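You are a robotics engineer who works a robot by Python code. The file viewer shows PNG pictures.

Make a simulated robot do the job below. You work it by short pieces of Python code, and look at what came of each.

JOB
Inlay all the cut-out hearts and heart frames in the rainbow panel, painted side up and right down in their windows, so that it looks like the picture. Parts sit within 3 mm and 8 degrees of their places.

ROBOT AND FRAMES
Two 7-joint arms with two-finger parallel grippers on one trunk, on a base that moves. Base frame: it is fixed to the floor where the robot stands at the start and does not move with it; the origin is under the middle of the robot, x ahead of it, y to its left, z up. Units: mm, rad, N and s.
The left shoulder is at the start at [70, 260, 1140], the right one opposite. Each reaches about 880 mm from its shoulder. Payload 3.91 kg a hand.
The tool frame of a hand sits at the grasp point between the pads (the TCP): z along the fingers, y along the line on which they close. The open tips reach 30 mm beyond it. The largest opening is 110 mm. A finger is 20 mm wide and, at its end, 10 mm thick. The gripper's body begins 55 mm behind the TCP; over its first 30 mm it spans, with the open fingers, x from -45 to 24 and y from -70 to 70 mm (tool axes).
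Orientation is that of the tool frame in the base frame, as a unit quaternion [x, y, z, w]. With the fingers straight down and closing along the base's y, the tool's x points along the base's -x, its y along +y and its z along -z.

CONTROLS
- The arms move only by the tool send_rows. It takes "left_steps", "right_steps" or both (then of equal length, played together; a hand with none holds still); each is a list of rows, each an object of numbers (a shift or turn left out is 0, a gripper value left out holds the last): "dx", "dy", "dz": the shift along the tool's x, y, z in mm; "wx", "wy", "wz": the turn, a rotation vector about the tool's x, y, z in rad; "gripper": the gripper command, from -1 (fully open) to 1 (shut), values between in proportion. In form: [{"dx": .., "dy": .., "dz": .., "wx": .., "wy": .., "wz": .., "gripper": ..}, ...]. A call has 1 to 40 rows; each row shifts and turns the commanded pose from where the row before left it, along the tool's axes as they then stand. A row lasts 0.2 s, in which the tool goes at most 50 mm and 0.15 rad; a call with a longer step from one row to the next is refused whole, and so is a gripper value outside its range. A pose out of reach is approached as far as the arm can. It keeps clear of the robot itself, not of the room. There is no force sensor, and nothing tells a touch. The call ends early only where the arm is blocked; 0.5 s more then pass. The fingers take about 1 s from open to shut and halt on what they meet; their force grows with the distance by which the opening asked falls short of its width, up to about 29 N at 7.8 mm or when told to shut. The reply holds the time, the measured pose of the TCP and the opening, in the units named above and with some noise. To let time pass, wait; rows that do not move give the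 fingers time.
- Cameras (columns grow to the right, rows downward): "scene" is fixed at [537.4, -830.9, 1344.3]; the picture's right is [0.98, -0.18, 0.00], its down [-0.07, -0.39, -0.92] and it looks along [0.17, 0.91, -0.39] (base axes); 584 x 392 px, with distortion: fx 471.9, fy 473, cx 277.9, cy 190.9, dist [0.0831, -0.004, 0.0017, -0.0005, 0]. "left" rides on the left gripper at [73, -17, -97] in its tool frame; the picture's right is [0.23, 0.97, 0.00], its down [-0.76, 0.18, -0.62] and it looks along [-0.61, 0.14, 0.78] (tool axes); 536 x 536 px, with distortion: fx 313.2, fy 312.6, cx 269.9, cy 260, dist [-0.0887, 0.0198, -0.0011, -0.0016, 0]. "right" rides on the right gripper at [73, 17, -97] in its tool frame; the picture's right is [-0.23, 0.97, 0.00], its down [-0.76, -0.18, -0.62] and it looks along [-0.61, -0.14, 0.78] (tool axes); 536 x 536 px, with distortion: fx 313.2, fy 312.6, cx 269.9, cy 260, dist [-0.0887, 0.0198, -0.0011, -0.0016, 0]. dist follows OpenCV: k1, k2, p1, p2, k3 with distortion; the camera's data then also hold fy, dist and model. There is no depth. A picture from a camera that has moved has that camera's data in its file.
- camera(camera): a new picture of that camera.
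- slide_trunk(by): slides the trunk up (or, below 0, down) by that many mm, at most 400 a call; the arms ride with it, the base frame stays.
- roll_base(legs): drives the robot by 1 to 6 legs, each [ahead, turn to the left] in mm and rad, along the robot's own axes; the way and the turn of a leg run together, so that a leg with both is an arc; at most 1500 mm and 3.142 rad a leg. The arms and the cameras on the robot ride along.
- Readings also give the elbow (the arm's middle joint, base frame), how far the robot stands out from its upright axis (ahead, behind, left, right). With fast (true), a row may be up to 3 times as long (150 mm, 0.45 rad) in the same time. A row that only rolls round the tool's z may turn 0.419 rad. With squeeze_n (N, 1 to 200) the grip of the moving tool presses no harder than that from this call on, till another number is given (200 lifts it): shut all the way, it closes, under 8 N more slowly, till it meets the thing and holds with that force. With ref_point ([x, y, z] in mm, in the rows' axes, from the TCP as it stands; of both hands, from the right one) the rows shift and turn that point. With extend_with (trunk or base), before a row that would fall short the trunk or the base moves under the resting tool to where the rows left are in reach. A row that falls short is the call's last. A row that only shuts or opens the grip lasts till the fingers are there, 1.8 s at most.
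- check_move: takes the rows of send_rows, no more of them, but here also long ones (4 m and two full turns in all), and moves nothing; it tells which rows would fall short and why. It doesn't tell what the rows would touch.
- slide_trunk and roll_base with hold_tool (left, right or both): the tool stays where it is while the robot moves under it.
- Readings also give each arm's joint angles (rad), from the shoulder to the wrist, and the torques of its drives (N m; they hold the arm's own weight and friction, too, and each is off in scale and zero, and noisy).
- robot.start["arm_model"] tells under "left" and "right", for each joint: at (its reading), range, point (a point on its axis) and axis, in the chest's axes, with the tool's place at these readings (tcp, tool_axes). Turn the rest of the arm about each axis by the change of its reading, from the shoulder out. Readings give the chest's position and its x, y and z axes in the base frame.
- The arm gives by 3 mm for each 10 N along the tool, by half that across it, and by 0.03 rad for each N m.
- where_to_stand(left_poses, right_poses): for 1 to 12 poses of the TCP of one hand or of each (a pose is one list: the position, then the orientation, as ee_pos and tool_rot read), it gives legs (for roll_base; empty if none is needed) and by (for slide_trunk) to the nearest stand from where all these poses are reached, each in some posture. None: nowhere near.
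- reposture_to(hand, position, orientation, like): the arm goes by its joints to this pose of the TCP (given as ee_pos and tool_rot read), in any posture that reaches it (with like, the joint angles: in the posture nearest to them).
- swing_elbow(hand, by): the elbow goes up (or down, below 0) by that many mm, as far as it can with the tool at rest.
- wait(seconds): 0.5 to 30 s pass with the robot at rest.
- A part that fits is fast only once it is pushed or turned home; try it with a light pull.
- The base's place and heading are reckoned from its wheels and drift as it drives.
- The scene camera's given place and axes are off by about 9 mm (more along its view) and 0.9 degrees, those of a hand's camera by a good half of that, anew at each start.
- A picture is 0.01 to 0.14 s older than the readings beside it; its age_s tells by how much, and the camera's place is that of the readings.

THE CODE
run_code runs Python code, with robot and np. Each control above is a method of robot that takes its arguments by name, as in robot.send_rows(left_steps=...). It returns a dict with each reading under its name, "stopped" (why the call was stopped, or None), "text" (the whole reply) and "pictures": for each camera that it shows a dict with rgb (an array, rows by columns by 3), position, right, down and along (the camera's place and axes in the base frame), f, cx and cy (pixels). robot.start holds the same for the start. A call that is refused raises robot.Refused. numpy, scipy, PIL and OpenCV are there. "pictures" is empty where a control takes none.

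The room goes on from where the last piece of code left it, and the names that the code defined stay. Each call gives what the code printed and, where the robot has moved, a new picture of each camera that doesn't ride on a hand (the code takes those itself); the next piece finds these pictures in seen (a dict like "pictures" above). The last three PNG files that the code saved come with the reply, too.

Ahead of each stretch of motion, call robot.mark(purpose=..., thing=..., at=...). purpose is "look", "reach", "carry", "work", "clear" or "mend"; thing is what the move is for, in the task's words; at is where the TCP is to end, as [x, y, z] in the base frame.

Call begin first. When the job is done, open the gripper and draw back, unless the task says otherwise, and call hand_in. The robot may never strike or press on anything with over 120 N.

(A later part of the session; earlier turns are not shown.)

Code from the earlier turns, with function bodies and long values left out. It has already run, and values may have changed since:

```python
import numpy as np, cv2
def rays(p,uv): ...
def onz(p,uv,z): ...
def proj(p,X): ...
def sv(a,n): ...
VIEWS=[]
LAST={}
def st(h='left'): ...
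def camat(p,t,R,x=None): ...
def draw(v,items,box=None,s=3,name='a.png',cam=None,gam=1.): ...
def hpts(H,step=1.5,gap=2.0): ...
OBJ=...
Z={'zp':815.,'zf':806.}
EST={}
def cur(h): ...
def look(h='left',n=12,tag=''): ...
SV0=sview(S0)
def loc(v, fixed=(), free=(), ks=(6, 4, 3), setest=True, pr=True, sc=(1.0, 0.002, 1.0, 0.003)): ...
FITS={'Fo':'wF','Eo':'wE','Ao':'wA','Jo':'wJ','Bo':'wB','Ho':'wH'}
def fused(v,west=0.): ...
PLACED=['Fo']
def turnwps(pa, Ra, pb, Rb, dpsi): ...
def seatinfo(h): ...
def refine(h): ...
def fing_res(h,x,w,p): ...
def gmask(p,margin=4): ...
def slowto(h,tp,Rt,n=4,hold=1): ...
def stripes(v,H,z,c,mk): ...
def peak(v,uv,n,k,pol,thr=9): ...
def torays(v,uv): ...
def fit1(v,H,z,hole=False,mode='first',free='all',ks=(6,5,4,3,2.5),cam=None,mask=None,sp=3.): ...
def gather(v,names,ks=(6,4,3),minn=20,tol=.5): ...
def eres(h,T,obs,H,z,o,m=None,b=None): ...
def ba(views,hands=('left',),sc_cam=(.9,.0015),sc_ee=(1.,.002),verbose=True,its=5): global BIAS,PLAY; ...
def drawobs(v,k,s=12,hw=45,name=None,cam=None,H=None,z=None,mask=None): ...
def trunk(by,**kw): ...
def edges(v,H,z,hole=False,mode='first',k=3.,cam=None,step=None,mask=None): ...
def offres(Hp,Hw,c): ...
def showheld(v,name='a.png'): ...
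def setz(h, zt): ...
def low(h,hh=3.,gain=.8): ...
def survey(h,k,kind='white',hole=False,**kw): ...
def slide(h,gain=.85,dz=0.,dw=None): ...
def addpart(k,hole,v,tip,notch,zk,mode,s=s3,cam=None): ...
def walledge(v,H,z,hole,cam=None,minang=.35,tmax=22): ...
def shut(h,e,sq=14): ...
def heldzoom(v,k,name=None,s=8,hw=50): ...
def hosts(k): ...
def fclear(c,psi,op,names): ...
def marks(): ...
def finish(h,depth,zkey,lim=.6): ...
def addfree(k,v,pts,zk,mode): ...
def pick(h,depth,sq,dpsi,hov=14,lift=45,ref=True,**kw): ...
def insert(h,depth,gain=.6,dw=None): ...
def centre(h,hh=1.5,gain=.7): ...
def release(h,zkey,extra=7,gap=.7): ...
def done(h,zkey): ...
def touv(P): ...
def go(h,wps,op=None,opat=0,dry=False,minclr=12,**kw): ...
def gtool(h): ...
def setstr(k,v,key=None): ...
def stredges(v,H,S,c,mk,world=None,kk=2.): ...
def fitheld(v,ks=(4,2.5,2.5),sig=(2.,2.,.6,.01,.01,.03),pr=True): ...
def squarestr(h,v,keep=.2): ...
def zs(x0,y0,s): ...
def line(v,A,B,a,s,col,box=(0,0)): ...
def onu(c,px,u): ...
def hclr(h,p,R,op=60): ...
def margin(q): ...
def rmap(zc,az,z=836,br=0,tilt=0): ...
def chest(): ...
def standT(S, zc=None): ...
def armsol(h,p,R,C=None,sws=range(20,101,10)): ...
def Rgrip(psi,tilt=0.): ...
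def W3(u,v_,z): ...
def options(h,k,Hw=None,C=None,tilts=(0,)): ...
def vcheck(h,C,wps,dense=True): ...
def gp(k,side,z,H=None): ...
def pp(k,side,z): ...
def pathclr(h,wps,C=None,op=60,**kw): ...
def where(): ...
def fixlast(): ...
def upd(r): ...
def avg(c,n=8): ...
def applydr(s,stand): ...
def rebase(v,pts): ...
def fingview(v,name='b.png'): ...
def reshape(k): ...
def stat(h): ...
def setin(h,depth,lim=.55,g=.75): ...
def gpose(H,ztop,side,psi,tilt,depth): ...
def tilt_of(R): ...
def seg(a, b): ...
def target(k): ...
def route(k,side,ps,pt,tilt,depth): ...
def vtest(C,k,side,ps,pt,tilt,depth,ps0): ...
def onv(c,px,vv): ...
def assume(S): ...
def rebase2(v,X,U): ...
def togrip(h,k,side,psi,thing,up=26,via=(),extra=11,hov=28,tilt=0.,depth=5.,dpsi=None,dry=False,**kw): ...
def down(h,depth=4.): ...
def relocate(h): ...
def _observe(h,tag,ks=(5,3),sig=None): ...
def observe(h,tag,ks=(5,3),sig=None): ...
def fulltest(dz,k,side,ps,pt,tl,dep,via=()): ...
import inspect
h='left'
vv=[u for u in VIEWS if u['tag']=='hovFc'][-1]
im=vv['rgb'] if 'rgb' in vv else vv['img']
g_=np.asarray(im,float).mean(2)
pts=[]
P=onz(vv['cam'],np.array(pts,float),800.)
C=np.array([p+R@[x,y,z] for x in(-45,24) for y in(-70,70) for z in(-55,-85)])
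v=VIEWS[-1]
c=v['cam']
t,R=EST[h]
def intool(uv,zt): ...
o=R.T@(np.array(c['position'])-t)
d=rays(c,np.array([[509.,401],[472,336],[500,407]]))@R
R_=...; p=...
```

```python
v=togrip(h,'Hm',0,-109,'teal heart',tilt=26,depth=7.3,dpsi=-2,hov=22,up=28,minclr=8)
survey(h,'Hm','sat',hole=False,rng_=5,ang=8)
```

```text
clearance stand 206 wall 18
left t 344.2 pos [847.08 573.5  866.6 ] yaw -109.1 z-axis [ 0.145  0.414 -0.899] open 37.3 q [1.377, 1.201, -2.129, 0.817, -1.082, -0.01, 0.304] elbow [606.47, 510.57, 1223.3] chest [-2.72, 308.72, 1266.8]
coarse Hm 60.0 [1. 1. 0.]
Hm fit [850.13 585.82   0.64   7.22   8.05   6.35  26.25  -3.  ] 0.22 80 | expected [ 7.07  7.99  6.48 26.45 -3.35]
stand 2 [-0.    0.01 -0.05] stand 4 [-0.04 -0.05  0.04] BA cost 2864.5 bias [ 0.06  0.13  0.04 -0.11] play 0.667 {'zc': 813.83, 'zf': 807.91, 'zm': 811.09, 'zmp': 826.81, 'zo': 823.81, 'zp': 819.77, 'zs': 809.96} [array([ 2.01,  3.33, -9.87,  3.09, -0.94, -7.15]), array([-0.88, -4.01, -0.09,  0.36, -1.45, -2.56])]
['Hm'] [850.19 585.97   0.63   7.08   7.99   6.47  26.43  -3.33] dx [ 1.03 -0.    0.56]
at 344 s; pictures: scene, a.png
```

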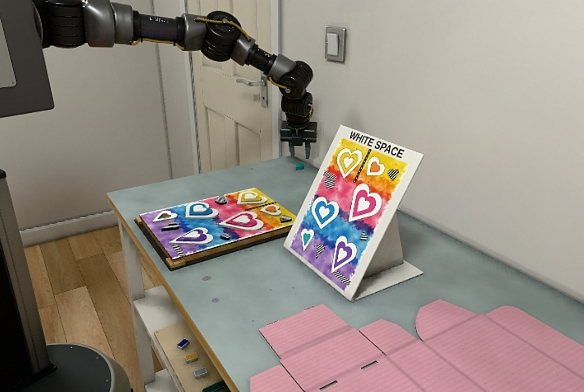

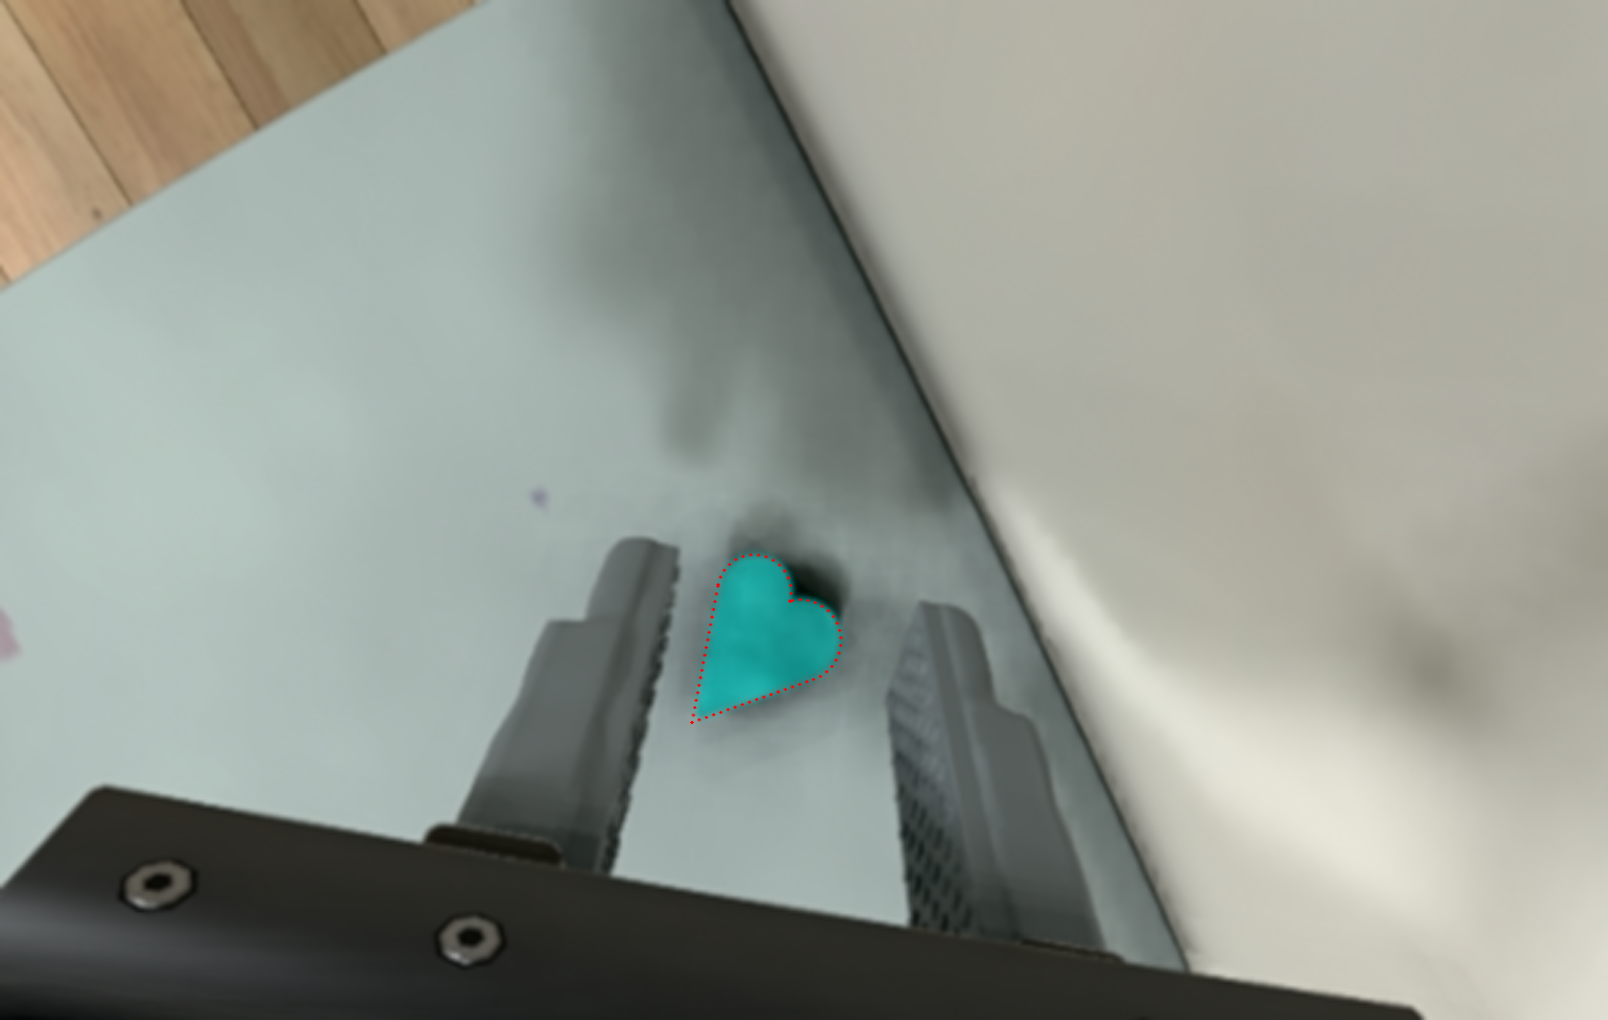

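```python
v,ok=pick(h,7.3,12,0,hov=13,lift=48,ref=False,minclr=8)
print(ok); print((stat(h),gtool(h)) if ok else None)
```

```text
clearance stand 268 wall 18
left t 345.4 pos [846.92 573.76 835.2 ] yaw -108.6 z-axis [ 0.141  0.414 -0.899] open 37.3 q [1.25, 1.133, -2.121, 0.702, -1.007, 0.068, 0.323] elbow [606.26, 493.82, 1191.7] chest [-2.87, 308.65, 1266.8]
atHm pose [847.09 573.99 835.1 ] yaw -108.53 z [141.4 414.3] sd [0.71 0.71 0.34 1.66 1.66 1.66] 
  vs cam [-0.17 -0.23  0.15] [ 0.1  0.1 -0.4] vs ee [ 0.17  0.23 -0.1 ] [-0.1 -0.5  1. ] vs plan [ 0.45 -0.13 -0.04] [-1.3 -1.8  3.9]
   {'Hm': (82, 0.26)}
grasp in tool [-0.64 -0.37 22.66] yaw -0.8
left t 346.8 pos [847.42 573.56 835.6 ] yaw -108.6 z-axis [ 0.141  0.414 -0.899] open 24.8 q [1.25, 1.129, -2.121, 0.695, -1.009, 0.073, 0.319] elbow [606.36, 492.82, 1192.2] chest [-2.97, 308.65, 1266.8]
held: shift [ 0.42  0.07 -0.03] rot [  0.  -0. -19.] n 69 e80 0.16 t [ 0.46 -0.66 26.69]
width 25.7
gripHm pose [847.82 574.57 835.16] yaw -108.55 z [141.1 415.1] sd [0.71 0.71 0.71 1.66 1.66 1.66] 
  vs cam [-0.4  -1.01  0.44] [-0.4  0.1 -0.4] vs ee [ 0.4   1.01 -0.44] [ 0.8 -0.3  0.9] vs plan [0.73 0.58 0.06] [ 0.9  0.3 -0.1]
   {}
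top in tool by landmarks 26.94 (0 points)
clearance stand 224 wall 17
left t 350.6 pos [435.34 241.29 871.3 ] yaw -109.4 z-axis [ 0.144  0.416 -0.898] open 24.8 q [1.546, 0.401, -2.267, 2.138, -1.328, -0.094, 2.265] elbow [566.8, 219.8, 1245.4] chest [-1.07, 307.45, 1272.8]
held: shift [-0.01  0.04 -0.  ] rot [ 0.1 -0.  -0.1] n 69 e80 0.46 t [ 0.42 -0.61 26.75]
overHm pose [434.41 241.78 870.19] yaw -109.54 z [142.  416.5] sd [0.05 0.07 0.15 1.03 1.03 0.33] 
  vs cam [ 0.27 -0.45  0.71] [-0.2  1.  -2.1] vs ee [-0.93  0.49 -1.11] [ 1.1  3.  -0.8] vs plan [-0.12 -1.87 -1.49] [ 2.  -2.   0.2]
   {'Fo': (232, 0.12), 'Ho': (71, 0.15), 'Eo': (73, 0.08)}
err xy [-0.01 -1.83] yaw 0.02 h 11.54 (11.46..11.56) gap min -1.16 (play 0.64, misfit 0.03)
True
({'e': array([-0.01374784, -1.82631784]), 'h': np.float64(11.536374822935613), 'hmax': np.float64(11.559334423106861), 'over': np.float64(1.801886818514642), 'cl': np.float64(0.6378685851426495)}, (array([-2.91, -0.14, 25.13]), np.float64(-0.3820557877418622)))
at 351 s; pictures: scene, a.png
```

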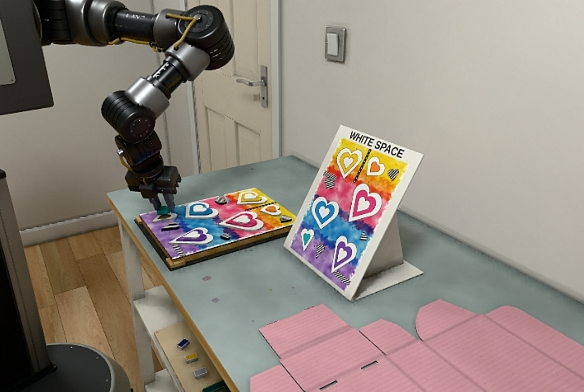

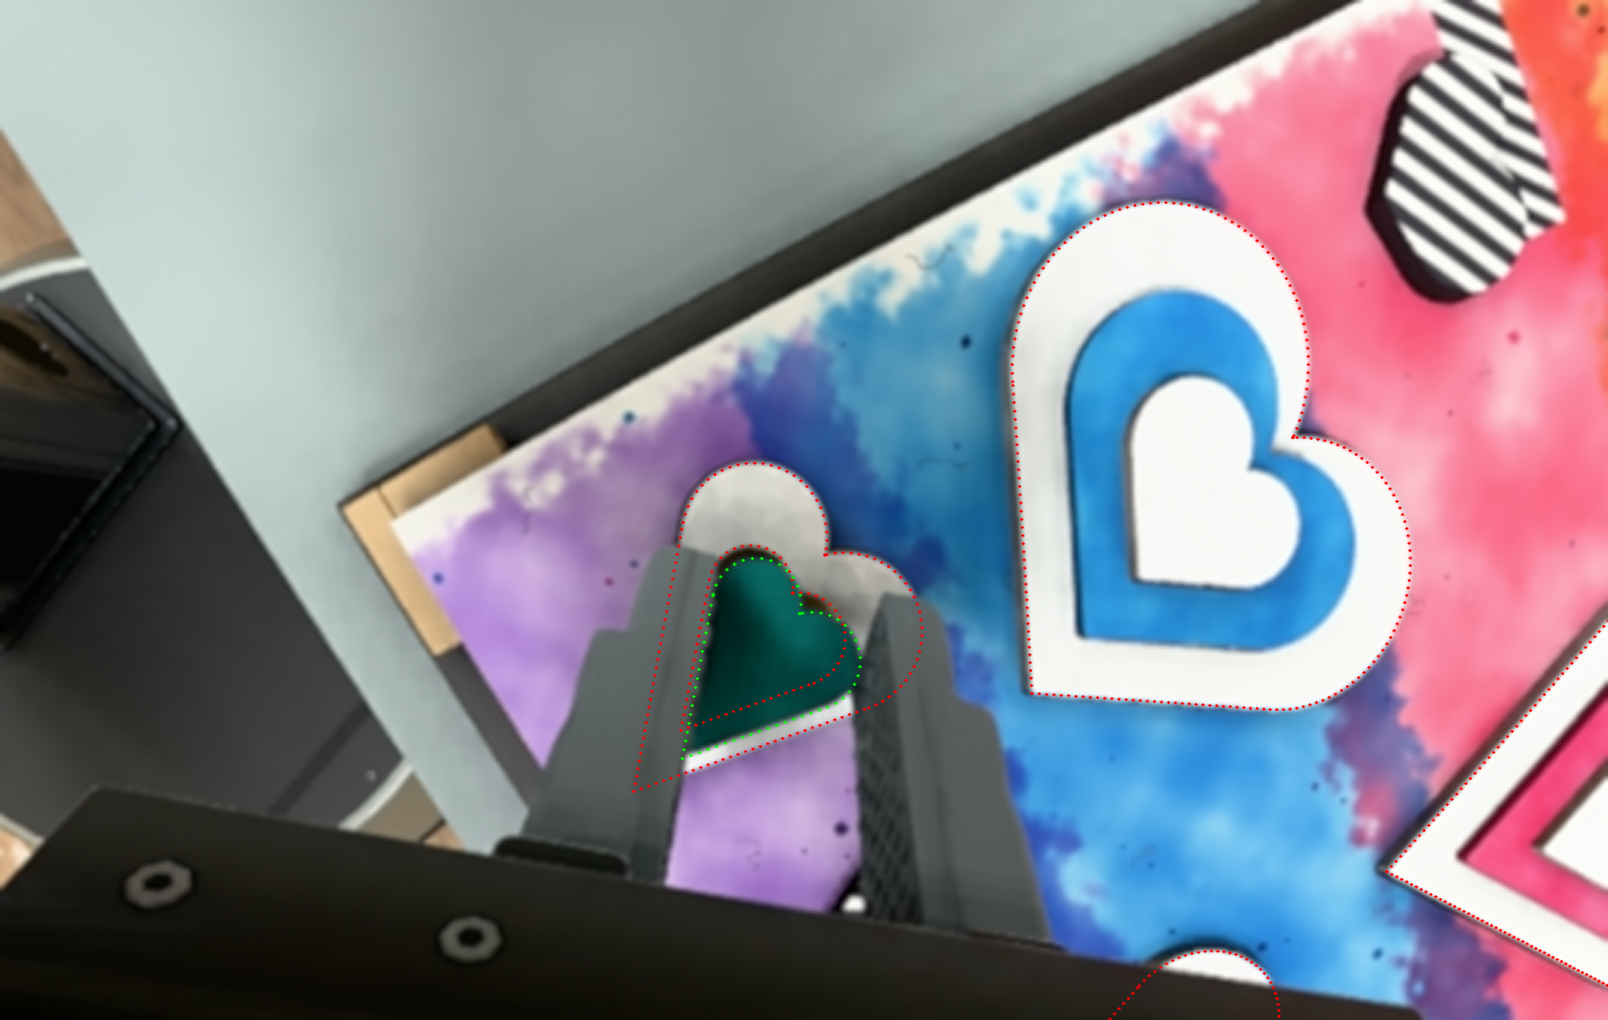

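```python
v,ok=setin(h,2.3,lim=.55,g=.6); print(ok,stat(h)); showheld(v)
```

```text
held: shift [ 0.02  0.06 -0.01] rot [ 0.3 -0.2 -0.5] n 70 e80 0.82 t [ 0.44 -0.55 26.75]
lowHm pose [433.37 244.04 862.36] yaw -109.57 z [142.3 417.4] sd [0.05 0.06 0.14 0.98 1.   0.33] 
  vs cam [-0.06 -1.03 -0.37] [-0.5 -0.2  0.3] vs ee [ 0.14  1.05 -0.34] [ 0.6  1.7 -1.6] vs plan [-1.09  1.12  0.68] [ 2.2 -1.4 -0.3]
   {'Fo': (240, 0.12), 'Ho': (71, 0.11), 'Eo': (61, 0.08)}
err xy [-0.98  0.46] yaw 0.02 h 3.74 (3.65..3.77) gap min -0.46 (play 0.64, misfit 0.03)
held: shift [ 0.06  0.05 -0.  ] rot [ 0.2 -0.1 -0.4] n 70 e80 0.38 t [ 0.5  -0.5  26.75]
cenHm pose [434.95 244.3  859.33] yaw -109.51 z [142.4 416.6] sd [0.04 0.06 0.14 0.97 0.99 0.33] 
  vs cam [-0.15 -1.15 -0.97] [ 0.6  1.1 -2.1] vs ee [-0.88  0.31 -0.77] [-0.4  1.4 -1. ] vs plan [ 0.9   0.58 -0.89] [-1.  -0.3  0.6]
   {'Fo': (244, 0.12), 'Ho': (70, 0.13), 'Eo': (60, 0.08)}
err xy [0.67 0.72] yaw 0.08 h 0.73 (0.65..0.75) gap min -0.34 (play 0.64, misfit 0.03)
held: shift [-0.    0.02 -0.  ] rot [ 0.1 -0.1 -0.2] n 70 e80 1.29 t [ 0.5  -0.48 26.74]
cenHm pose [433.76 243.52 859.16] yaw -109.55 z [142.3 416.7] sd [0.04 0.06 0.14 0.96 0.98 0.33] 
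  vs cam [-0.12 -0.55  0.97] [ 0.5 -0.3 -1.6] vs ee [-0.67  0.53 -0.94] [-0.2  1.6 -1.4] vs plan [-0.72 -0.28 -0.17] [ 0.2  0.2 -0.4]
   {'Fo': (243, 0.13), 'Ho': (73, 0.12), 'Eo': (58, 0.1)}
err xy [-0.5  -0.07] yaw 0.07 h 0.55 (0.48..0.58) gap min 0.16 (play 0.64, misfit 0.03)
held: shift [ 0.07 -0.01 -0.1 ] rot [ 0.7 -7.5 -0.1] n 71 e80 0.48 t [ 0.57 -0.49 26.64]
inHm pose [434.93 244.51 856.25] yaw -109.53 z [141.2 416.5] sd [0.05 0.09 0.15 1.05 1.03 0.58] 
  vs cam [ 0.49 -0.06 -0.15] [ 1.1  0.2 -1.1] vs ee [-0.2   1.52 -0.05] [ 0.6  1.  -1. ] vs plan [ 0.92  0.96 -0.05] [-0.3  1.   0.6]
   {'Fo': (247, 0.11), 'Eo': (55, 0.09), 'Ho': (73, 0.12)}
Ho moved [0.184 0.597 0.003]
err xy [0.39 0.29] yaw -0.06 h -2.23 (-2.29..-2.10) gap min 0.14 (play 0.64, misfit 0.03)
True {'e': array([0.39492928, 0.28509549]), 'h': np.float64(-2.2312493100232587), 'hmax': np.float64(-2.1063054535964056), 'over': np.float64(0.4935583833400714), 'cl': np.float64(0.6378685851463284)}
at 356 s; pictures: scene, a.png
```

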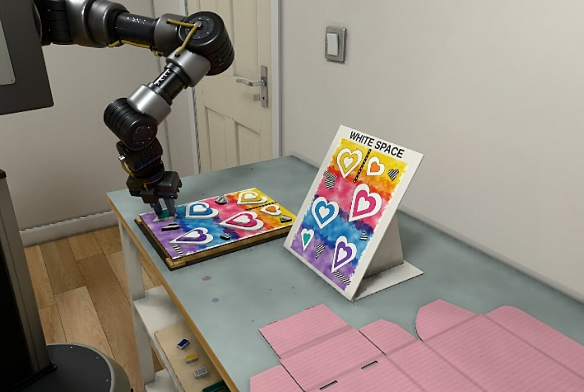

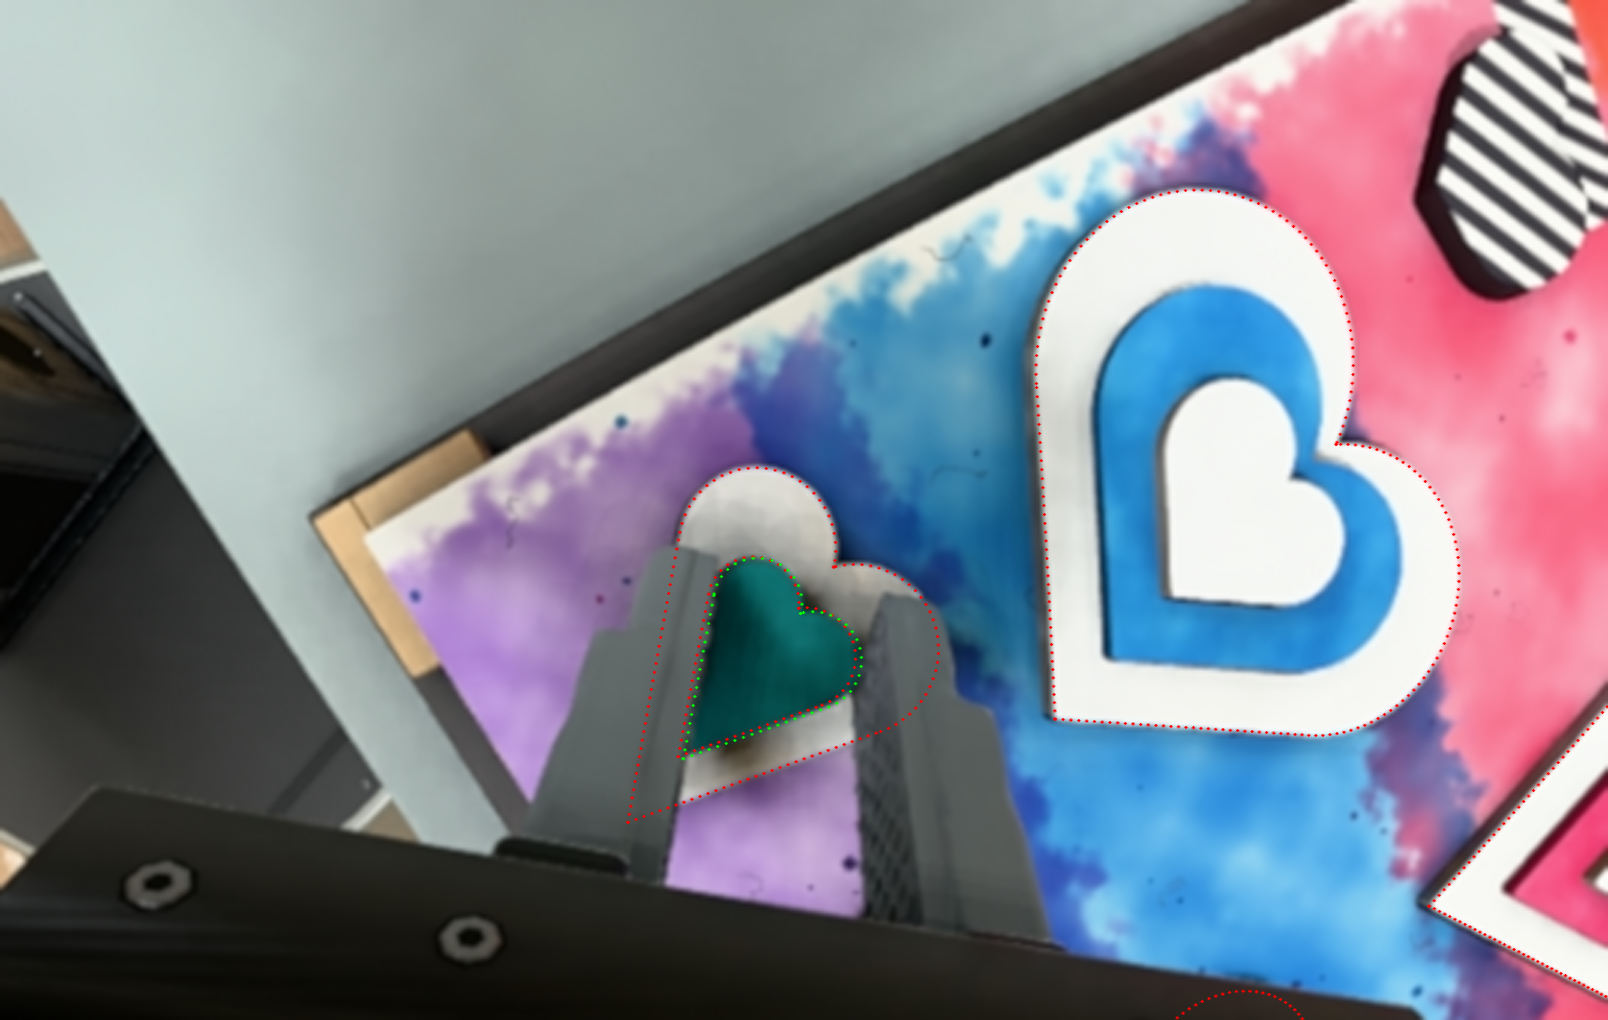

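```python
v=release(h,'zmp'); print(stat(h)); showheld(v)
```

```text
left t 356.3 pos [435.42 246.19 856.5 ] yaw -109.4 z-axis [ 0.142  0.416 -0.898] open 31.9 q [1.513, 0.407, -2.278, 2.112, -1.319, -0.126, 2.244] elbow [569.09, 223.8, 1231.6] chest [-1.27, 307.15, 1272.8]
held: shift [ 0.59 -0.39 -3.5 ] rot [ 17.9 -21.8  10.7] n 122 e80 0.80 t [-1.38 -0.84 28.31]
relHm pose [435.24 245.42 856.14] yaw -109.52 z [141.6 416.4] sd [0.05 0.09 0.14 1.05 1.01 0.56] 
  vs cam [-0.85 -1.08  0.06] [-0.1  1.5  0.7] vs ee [-0.18 -0.77 -0.36] [ 0.5  0.5 -1.1] vs plan [ 0.31  0.9  -0.11] [-0.1 -0.5 -0. ]
   {'Fo': (248, 0.1), 'Eo': (57, 0.08), 'Ho': (82, 0.09)}
Ho moved [-0.192  0.039 -0.004]
err xy [-0.03  0.2 ] yaw 0.05 h -4.70 (-4.96..-3.95) gap min 0.42 (play 0.64, misfit 0.03)
top over expected 3.30
{'e': array([-0.02704953,  0.20266063]), 'h': np.float64(-4.696423320914164), 'hmax': np.float64(-3.986215490775976), 'over': np.float64(0.21724530796519825), 'cl': np.float64(0.6378685851447735)}
at 356 s; pictures: scene, a.png
```

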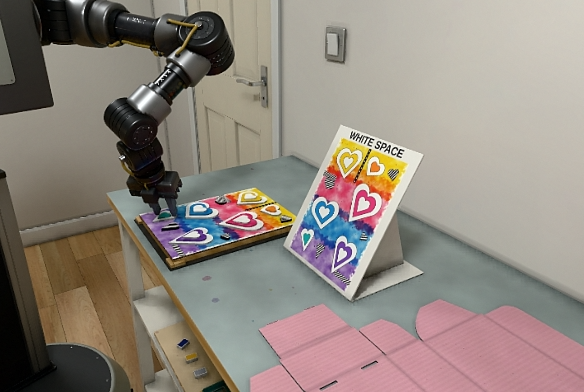

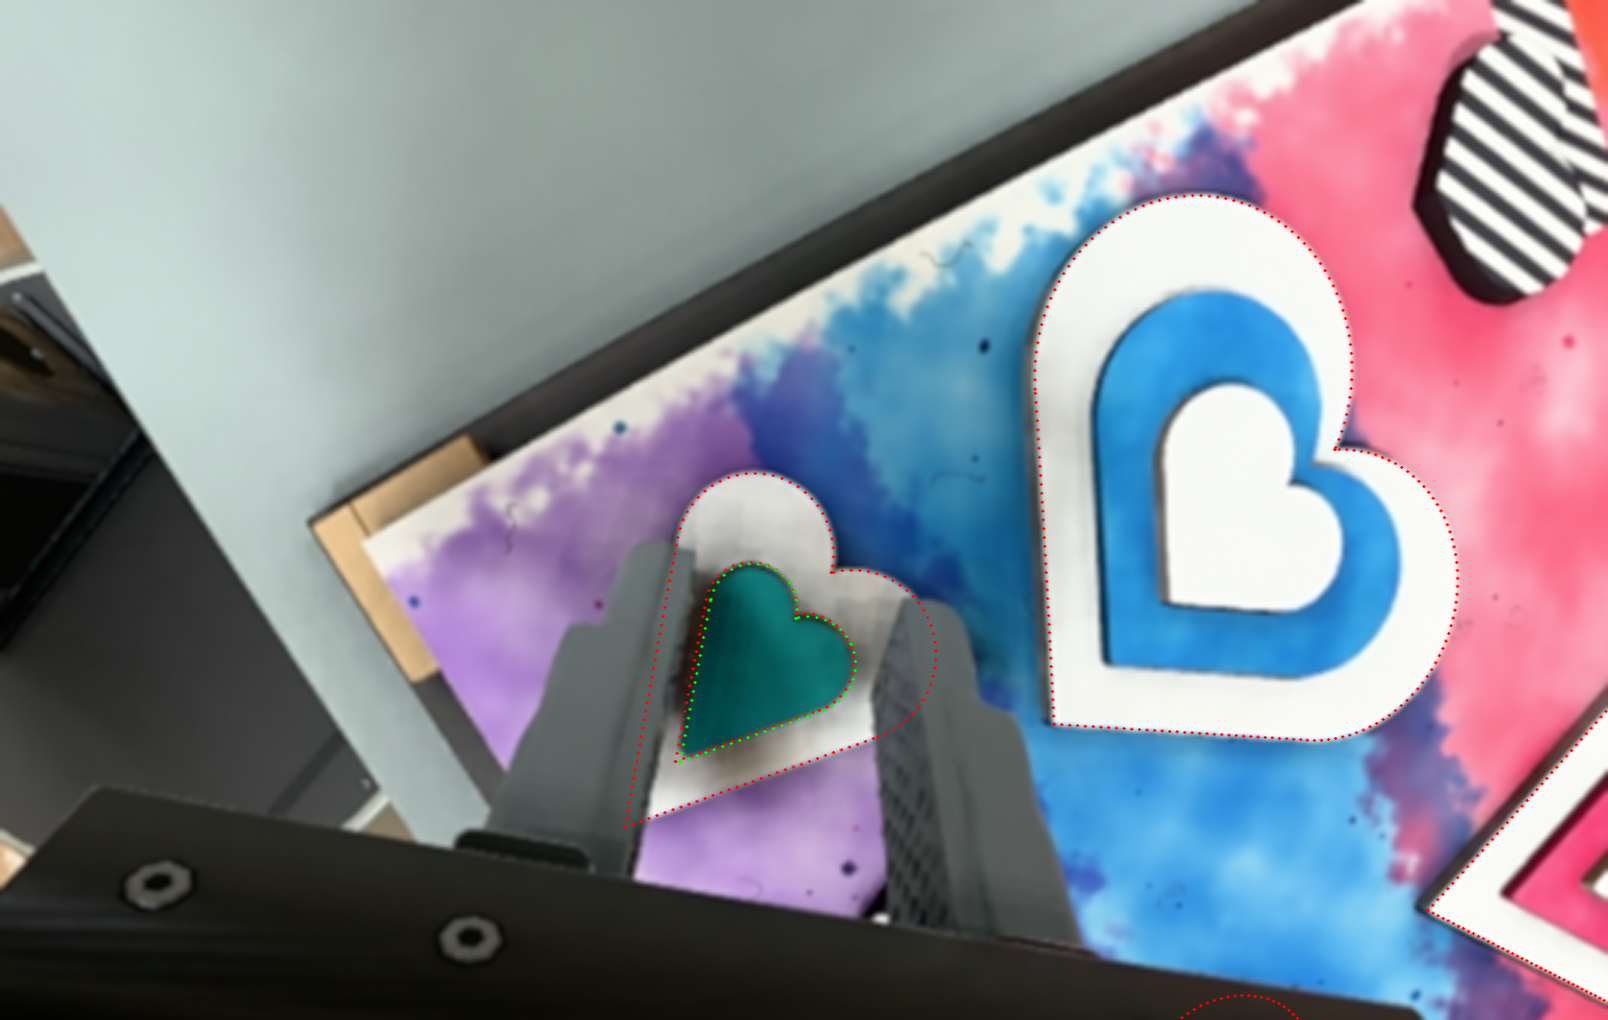

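```python
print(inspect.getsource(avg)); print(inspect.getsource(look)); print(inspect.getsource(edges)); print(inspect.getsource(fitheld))
s=avg('scene')
print(type(s), s.keys() if hasattr(s,'keys') else '')
print(SV0.keys())
```

```text
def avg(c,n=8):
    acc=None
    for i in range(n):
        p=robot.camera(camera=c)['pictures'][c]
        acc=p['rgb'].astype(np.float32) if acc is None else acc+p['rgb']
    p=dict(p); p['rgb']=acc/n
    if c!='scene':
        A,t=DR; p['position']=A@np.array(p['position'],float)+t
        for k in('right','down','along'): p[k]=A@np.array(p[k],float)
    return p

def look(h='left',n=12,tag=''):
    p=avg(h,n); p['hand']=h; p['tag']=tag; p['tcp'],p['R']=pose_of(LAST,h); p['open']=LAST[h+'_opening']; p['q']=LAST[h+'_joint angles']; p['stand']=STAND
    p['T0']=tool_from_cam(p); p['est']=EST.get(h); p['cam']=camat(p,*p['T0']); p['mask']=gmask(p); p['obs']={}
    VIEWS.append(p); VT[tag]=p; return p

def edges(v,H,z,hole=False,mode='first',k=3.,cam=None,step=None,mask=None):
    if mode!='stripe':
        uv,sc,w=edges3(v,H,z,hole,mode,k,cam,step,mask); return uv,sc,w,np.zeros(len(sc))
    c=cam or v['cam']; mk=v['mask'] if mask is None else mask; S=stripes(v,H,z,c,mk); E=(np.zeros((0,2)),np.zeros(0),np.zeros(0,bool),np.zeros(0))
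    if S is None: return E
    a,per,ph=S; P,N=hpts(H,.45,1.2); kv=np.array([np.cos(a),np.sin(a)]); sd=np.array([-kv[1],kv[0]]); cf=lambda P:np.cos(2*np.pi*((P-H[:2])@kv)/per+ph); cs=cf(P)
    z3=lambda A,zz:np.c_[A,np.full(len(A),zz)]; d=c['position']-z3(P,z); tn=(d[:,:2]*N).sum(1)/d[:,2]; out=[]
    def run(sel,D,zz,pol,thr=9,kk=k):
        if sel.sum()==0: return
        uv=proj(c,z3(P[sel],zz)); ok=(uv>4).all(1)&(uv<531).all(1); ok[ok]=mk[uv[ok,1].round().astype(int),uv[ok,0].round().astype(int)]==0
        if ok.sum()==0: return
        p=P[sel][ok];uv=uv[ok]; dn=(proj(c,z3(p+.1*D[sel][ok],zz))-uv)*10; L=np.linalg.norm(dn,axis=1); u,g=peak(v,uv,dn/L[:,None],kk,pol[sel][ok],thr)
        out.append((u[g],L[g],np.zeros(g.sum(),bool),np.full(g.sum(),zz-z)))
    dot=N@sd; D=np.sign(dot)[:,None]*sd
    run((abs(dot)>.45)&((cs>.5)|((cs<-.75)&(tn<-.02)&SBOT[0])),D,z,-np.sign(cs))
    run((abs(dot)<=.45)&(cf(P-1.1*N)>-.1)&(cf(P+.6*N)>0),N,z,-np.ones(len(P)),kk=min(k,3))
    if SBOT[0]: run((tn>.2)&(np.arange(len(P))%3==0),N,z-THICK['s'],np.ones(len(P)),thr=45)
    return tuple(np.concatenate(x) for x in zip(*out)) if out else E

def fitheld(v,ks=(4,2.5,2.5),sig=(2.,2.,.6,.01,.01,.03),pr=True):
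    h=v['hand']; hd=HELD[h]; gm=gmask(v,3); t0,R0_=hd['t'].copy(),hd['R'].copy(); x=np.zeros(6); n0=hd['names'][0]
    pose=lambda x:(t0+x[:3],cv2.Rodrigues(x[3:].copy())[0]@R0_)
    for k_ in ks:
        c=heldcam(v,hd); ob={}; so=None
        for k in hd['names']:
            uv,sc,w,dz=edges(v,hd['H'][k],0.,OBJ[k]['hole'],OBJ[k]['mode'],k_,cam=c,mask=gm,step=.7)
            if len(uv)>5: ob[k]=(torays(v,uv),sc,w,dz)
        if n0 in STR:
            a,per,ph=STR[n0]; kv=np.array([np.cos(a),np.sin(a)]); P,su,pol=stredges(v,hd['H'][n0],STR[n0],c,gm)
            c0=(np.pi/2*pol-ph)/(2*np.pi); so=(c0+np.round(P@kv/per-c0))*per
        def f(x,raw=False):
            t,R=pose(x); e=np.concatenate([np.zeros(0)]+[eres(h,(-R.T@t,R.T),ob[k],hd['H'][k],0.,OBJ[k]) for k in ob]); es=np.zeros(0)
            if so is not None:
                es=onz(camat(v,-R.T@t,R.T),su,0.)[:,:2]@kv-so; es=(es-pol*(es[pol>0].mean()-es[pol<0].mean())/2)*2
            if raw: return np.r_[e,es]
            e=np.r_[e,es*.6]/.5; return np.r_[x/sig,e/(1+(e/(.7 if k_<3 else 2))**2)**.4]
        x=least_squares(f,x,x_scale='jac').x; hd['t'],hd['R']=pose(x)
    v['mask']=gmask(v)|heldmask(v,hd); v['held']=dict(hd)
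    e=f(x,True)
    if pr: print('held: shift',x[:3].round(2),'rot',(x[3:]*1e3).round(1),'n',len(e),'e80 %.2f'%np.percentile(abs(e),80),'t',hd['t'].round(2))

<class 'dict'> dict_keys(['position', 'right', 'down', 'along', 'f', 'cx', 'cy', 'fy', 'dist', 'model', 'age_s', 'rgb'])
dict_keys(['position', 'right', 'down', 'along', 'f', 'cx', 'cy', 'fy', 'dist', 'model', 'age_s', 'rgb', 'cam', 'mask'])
at 356 s; pictures: none, as the robot has not moved
```

```python
s=avg('scene',40); s['cam']=SV0['cam']
Hm_=OBJ['Hm']['H'].copy(); Hm_[:3]=OBJ['Ho_in']['H'][:3]
box=(143,196,195,232)
a0=draw(s,[],box=box,s=15,name=None)
a1=draw(s,[(Hm_,Z['zmp'],(255,0,0)),(Hm_,Z['zmp']+3.3,(255,255,0)),(OBJ['Ho']['H'],Z['zo'],(0,0,255))],box=box,s=15,name=None)
sv(np.hstack([a0,a1]),'a.png')
draw(v,[],box=(190,140,340,290),s=7,name='b.png',gam=.6)
```

```text
at 356 s; pictures: a.png, b.png
```

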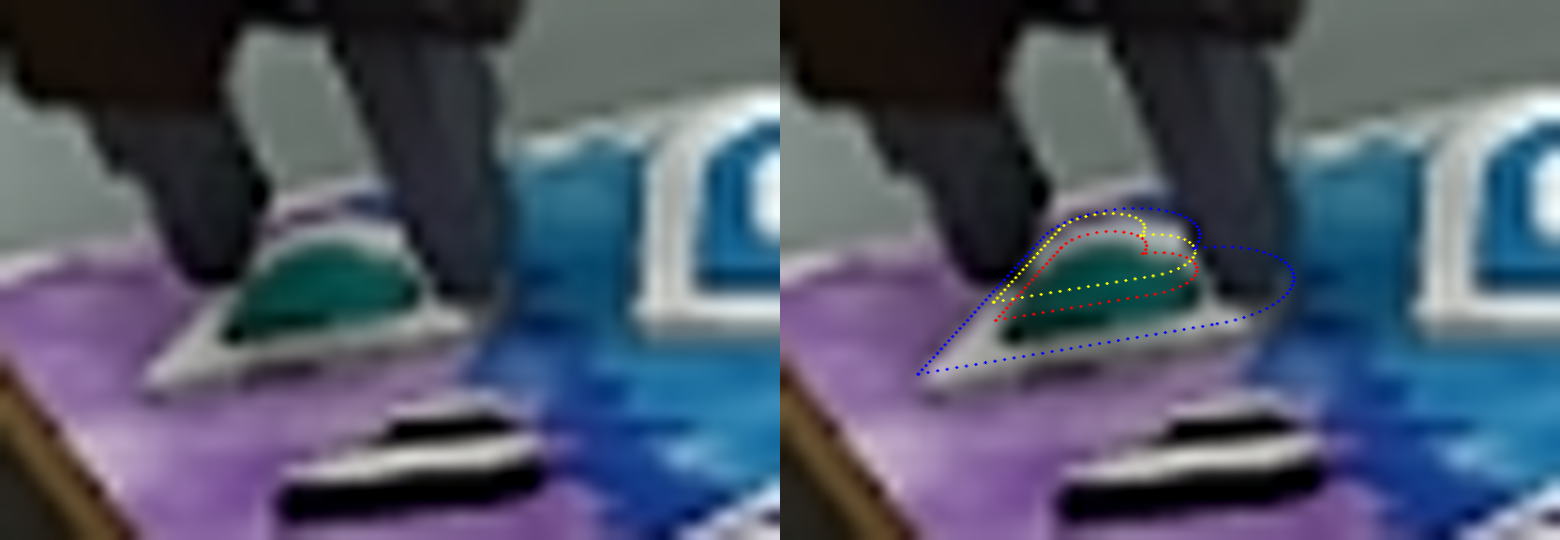

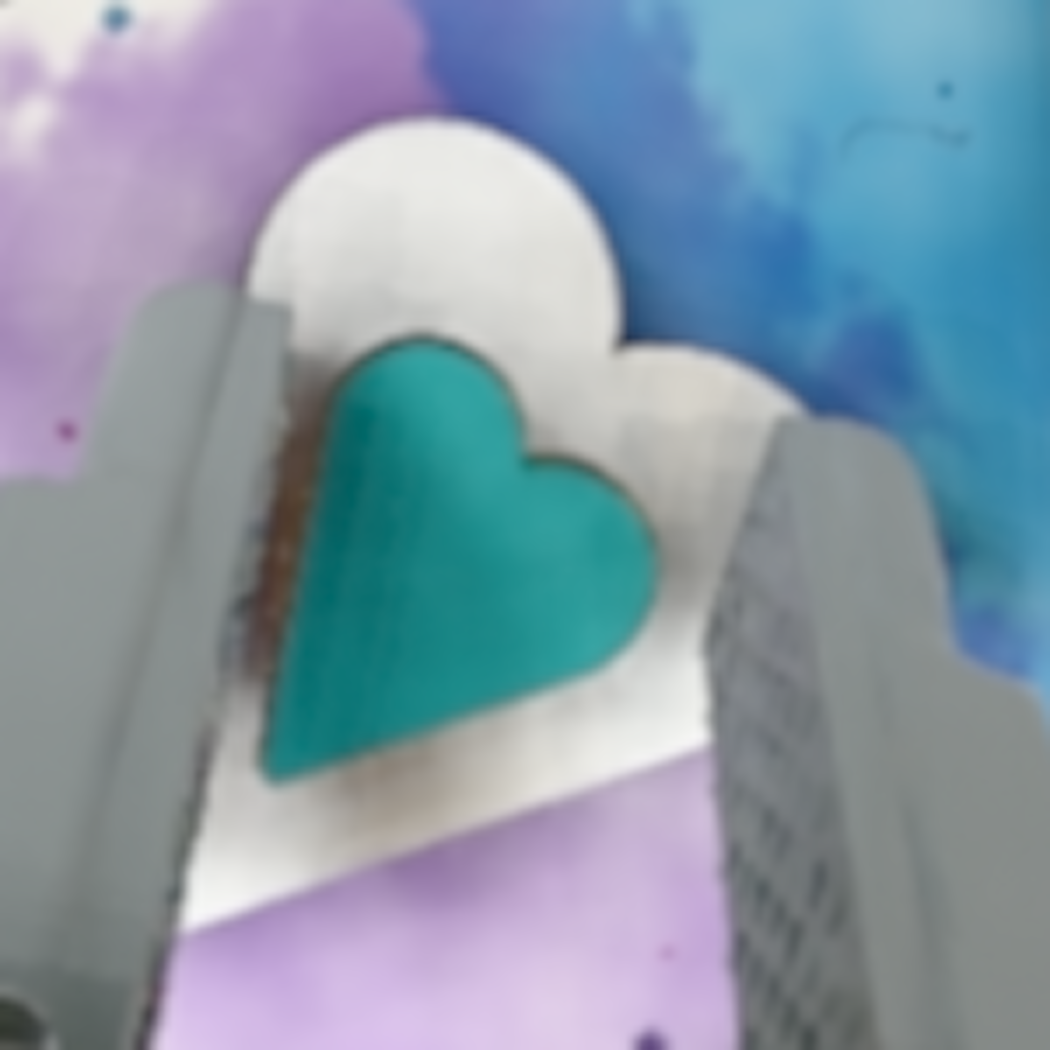

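```python
done(h,'zmp'); print(len(PLACED))
OBJ['Hm']['H'][:3]=OBJ['Ho_in']['H'][:3]
v=VIEWS[-1]; gm=gmask(v)
allP=np.vstack([np.c_[hpts(OBJ[k]['H'],6,0)[0],np.full(len(hpts(OBJ[k]['H'],6,0)[0]),824.)] for k in PLACED if k[1] in'os'])
print(allP.min(0),allP.max(0))
p0,R0_=cur(h); res=[]
for ps in(-109,-130,-150,-170,-190):
  for T in(10,20,26,32):
    for z in(960,1000,1040):
      for x in range(380,621,30):
        for y in range(100,331,30):
            p=np.array([x,y,z],float); R=Rgrip(ps,T); c=camat(v,p,R); uv=proj(c,allP); ok=(uv>6).all(1)&(uv<529).all(1)
            ok[ok]=gm[uv[ok,1].astype(int),uv[ok,0].astype(int)]==0
            res.append((ok.mean(),-np.linalg.norm(p-p0)-abs(ps+109)*1.5,ps,T,x,y,z))
res.sort(key=lambda r:-(r[0]*1500+r[1]))
for r in res[:14]: print(np.round(r,2))
```

```text
20
[406.70616658  96.13918297 824.        ] [741.94389962 368.00748069 824.        ]
[   0.9 -169.2 -109.    32.   410.   160.  1000. ]
[   0.92 -204.3  -109.     32.    410.    160.   1040.  ]
[   0.93 -210.12 -109.     32.    380.    160.   1040.  ]
[   0.93 -224.   -109.     32.    380.    130.   1040.  ]
[   0.91 -193.68 -109.     26.    410.    190.   1040.  ]
[   0.91 -202.79 -109.     26.    440.    160.   1040.  ]
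[   0.9 -184.5 -109.    32.   440.   130.  1000. ]
[   0.9  -193.68 -109.     20.    410.    190.   1040.  ]
[   0.92 -218.55 -109.     32.    410.    130.   1040.  ]
[   0.87 -154.24 -109.     26.    440.    190.   1000.  ]
[   0.88 -167.37 -109.     32.    440.    160.   1000.  ]
[   0.91 -217.14 -109.     32.    440.    130.   1040.  ]
[   0.88 -167.37 -109.     26.    440.    160.   1000.  ]
[   0.9  -210.12 -109.     26.    380.    160.   1040.  ]
at 356 s; pictures: none, as the robot has not moved
```

```python
Z1=np.array([0,0,1.]); print(LAST.get('left_elbow'),LAST['right_ee_pos'],chest()[0])
for tgt,ps,T in(((440,170,1020),-109,26),((420,170,1020),-112,26),((440,160,1040),-115,26),((440,160,1020),-130,26)):
    print(tgt,ps,T,go(h,[(p0+30*Z1,R0_),(np.array(tgt,float),Rgrip(ps,T))],dry=True,blend=18))
```

```text
[569.09, 223.8, 1231.6] [48.77, -225.4, 960.6] [  -1.27  307.15 1272.8 ]
clearance stand 264 wall 521
6 every row is in reach
(440, 170, 1020) -109 26 True
clearance stand 264 wall 521
6 every row is in reach
(420, 170, 1020) -112 26 True
clearance stand 263 wall 521
7 every row is in reach
(440, 160, 1040) -115 26 True
clearance stand 264 wall 520
6 every row is in reach
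(440, 160, 1020) -130 26 True
at 356 s; pictures: scene
```

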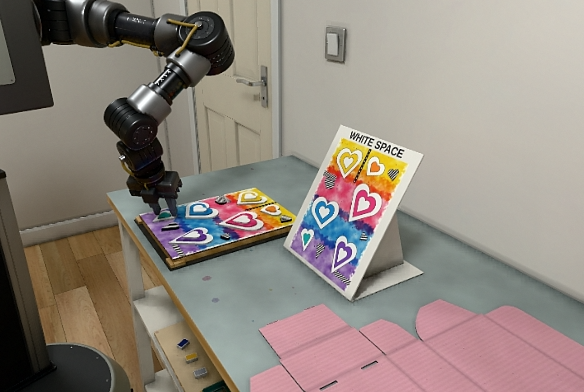

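```python
tgt=np.array([425,168,1020.])
robot.mark(purpose='clear',thing='teal heart',at=[float(x) for x in tgt])
go(h,[(p0+30*Z1,R0_),(tgt,Rgrip(-110,27))],blend=18,vend=10,op=110,opat=3); st(h)
v=look(h,n=24,tag='final'); fused(v)
T=loc(v,marks(),ks=(6,4,3))
draw(v,[],box=(0,0,536,350),s=3,name='a.png')
```

```text
left t 358.3 pos [ 424.76  168.16 1021.7 ] yaw -110.0 z-axis [ 0.152  0.426 -0.892] open 109.9 q [1.97, 0.278, -2.182, 2.182, -1.307, 0.372, 2.267] elbow [524.07, 199.07, 1393.7] chest [-2.07, 308.35, 1268.4]
final pose [ 424.2   168.28 1021.44] yaw -110.00 z [152.9 424.8] sd [0.15 0.21 0.19 0.92 0.71 0.33] 
  vs cam [ 0.25 -0.57 -0.83] [ 1.1 -0.7  0.4] vs ee [-0.56  0.12 -0.26] [-0.8 -0.5  0.1] vs plan [-0.8   0.28  1.44] [-2.1  2.3  0.7]
   {'Fo': (131, 0.12), 'Ho': (82, 0.18), 'Bo': (62, 0.14), 'Eo': (127, 0.13), 'Jo': (103, 0.18), 'Ao': (75, 0.13)}
at 358 s; pictures: scene, a.png
```

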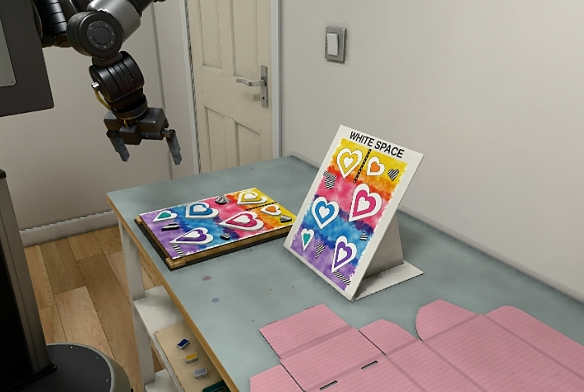

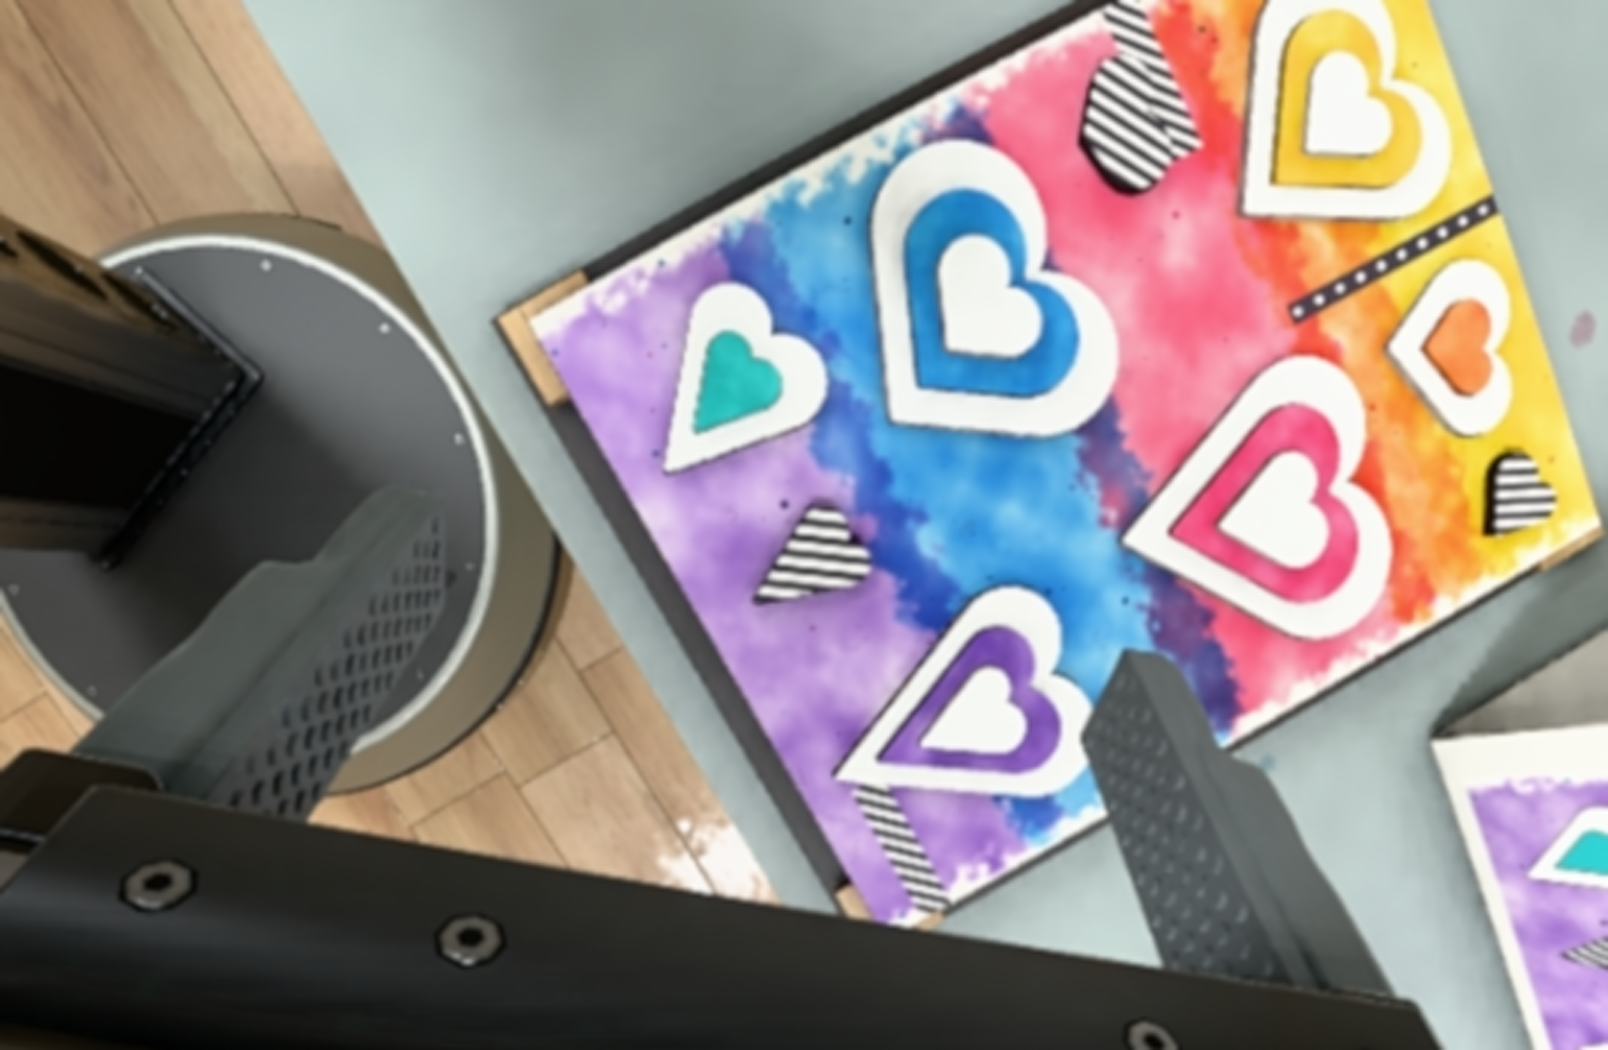

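```python
ZK={'o':'zo','m':'zmp','c':'zcp','s':'zsp'}
items=[]
for k in PLACED:
    H=OBJ[k]['H'].copy(); w=OBJ['w'+k[0]]['H']; zk=Z[ZK[k[1]]]
    Hs=OBJ[FITS[k]]['H']; d=H[:2]-Hs[:2]
    print(k,'z',OBJ[k]['z'],'off its window %.2f mm %.2f deg'%(np.linalg.norm(d),np.degrees((H[2]-Hs[2]+np.pi)%(2*np.pi)-np.pi)))
    items.append((H,zk,(255,0,0) if k[1]!='m' else (0,160,0)))
draw(v,items,box=(160,0,536,320),s=4,name='a.png')
s=avg('scene',60); s['cam']=SV0['cam']
a0=draw(s,[],box=(130,180,305,275),s=9,name=None); a1=draw(s,items,box=(130,180,305,275),s=9,name=None)
sv(a0,'b.png')
sv(draw(s,[],box=(275,115,435,310),s=6,name=None),'c.png')
```

```text
Fo z zo off its window 0.46 mm -0.08 deg
Ho z zo off its window 0.29 mm -0.10 deg
Is z zsp off its window 0.16 mm 0.06 deg
Bo z zo off its window 0.35 mm -0.23 deg
Bm z zmp off its window 0.17 mm 0.27 deg
Eo z zo off its window 0.27 mm -0.22 deg
Em z zmp off its window 0.55 mm 0.01 deg
Ec z zcp off its window 0.67 mm -0.18 deg
Cs z zsp off its window 0.69 mm 0.16 deg
Jo z zo off its window 0.48 mm 0.01 deg
Jm z zmp off its window 0.15 mm 0.08 deg
Fm z zmp off its window 0.11 mm 0.15 deg
Ao z zo off its window 0.44 mm 0.12 deg
Jc z zcp off its window 0.48 mm 0.24 deg
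Am z zmp off its window 0.38 mm 0.06 deg
Gs z zsp off its window 0.59 mm 0.42 deg
Ac z zcp off its window 1.12 mm -0.31 deg
Fc z zcp off its window 0.05 mm 0.54 deg
Ds z zsp off its window 0.33 mm -0.08 deg
Hm z zmp off its window 0.00 mm 0.00 deg
at 358 s; pictures: a.png, b.png, c.png
```

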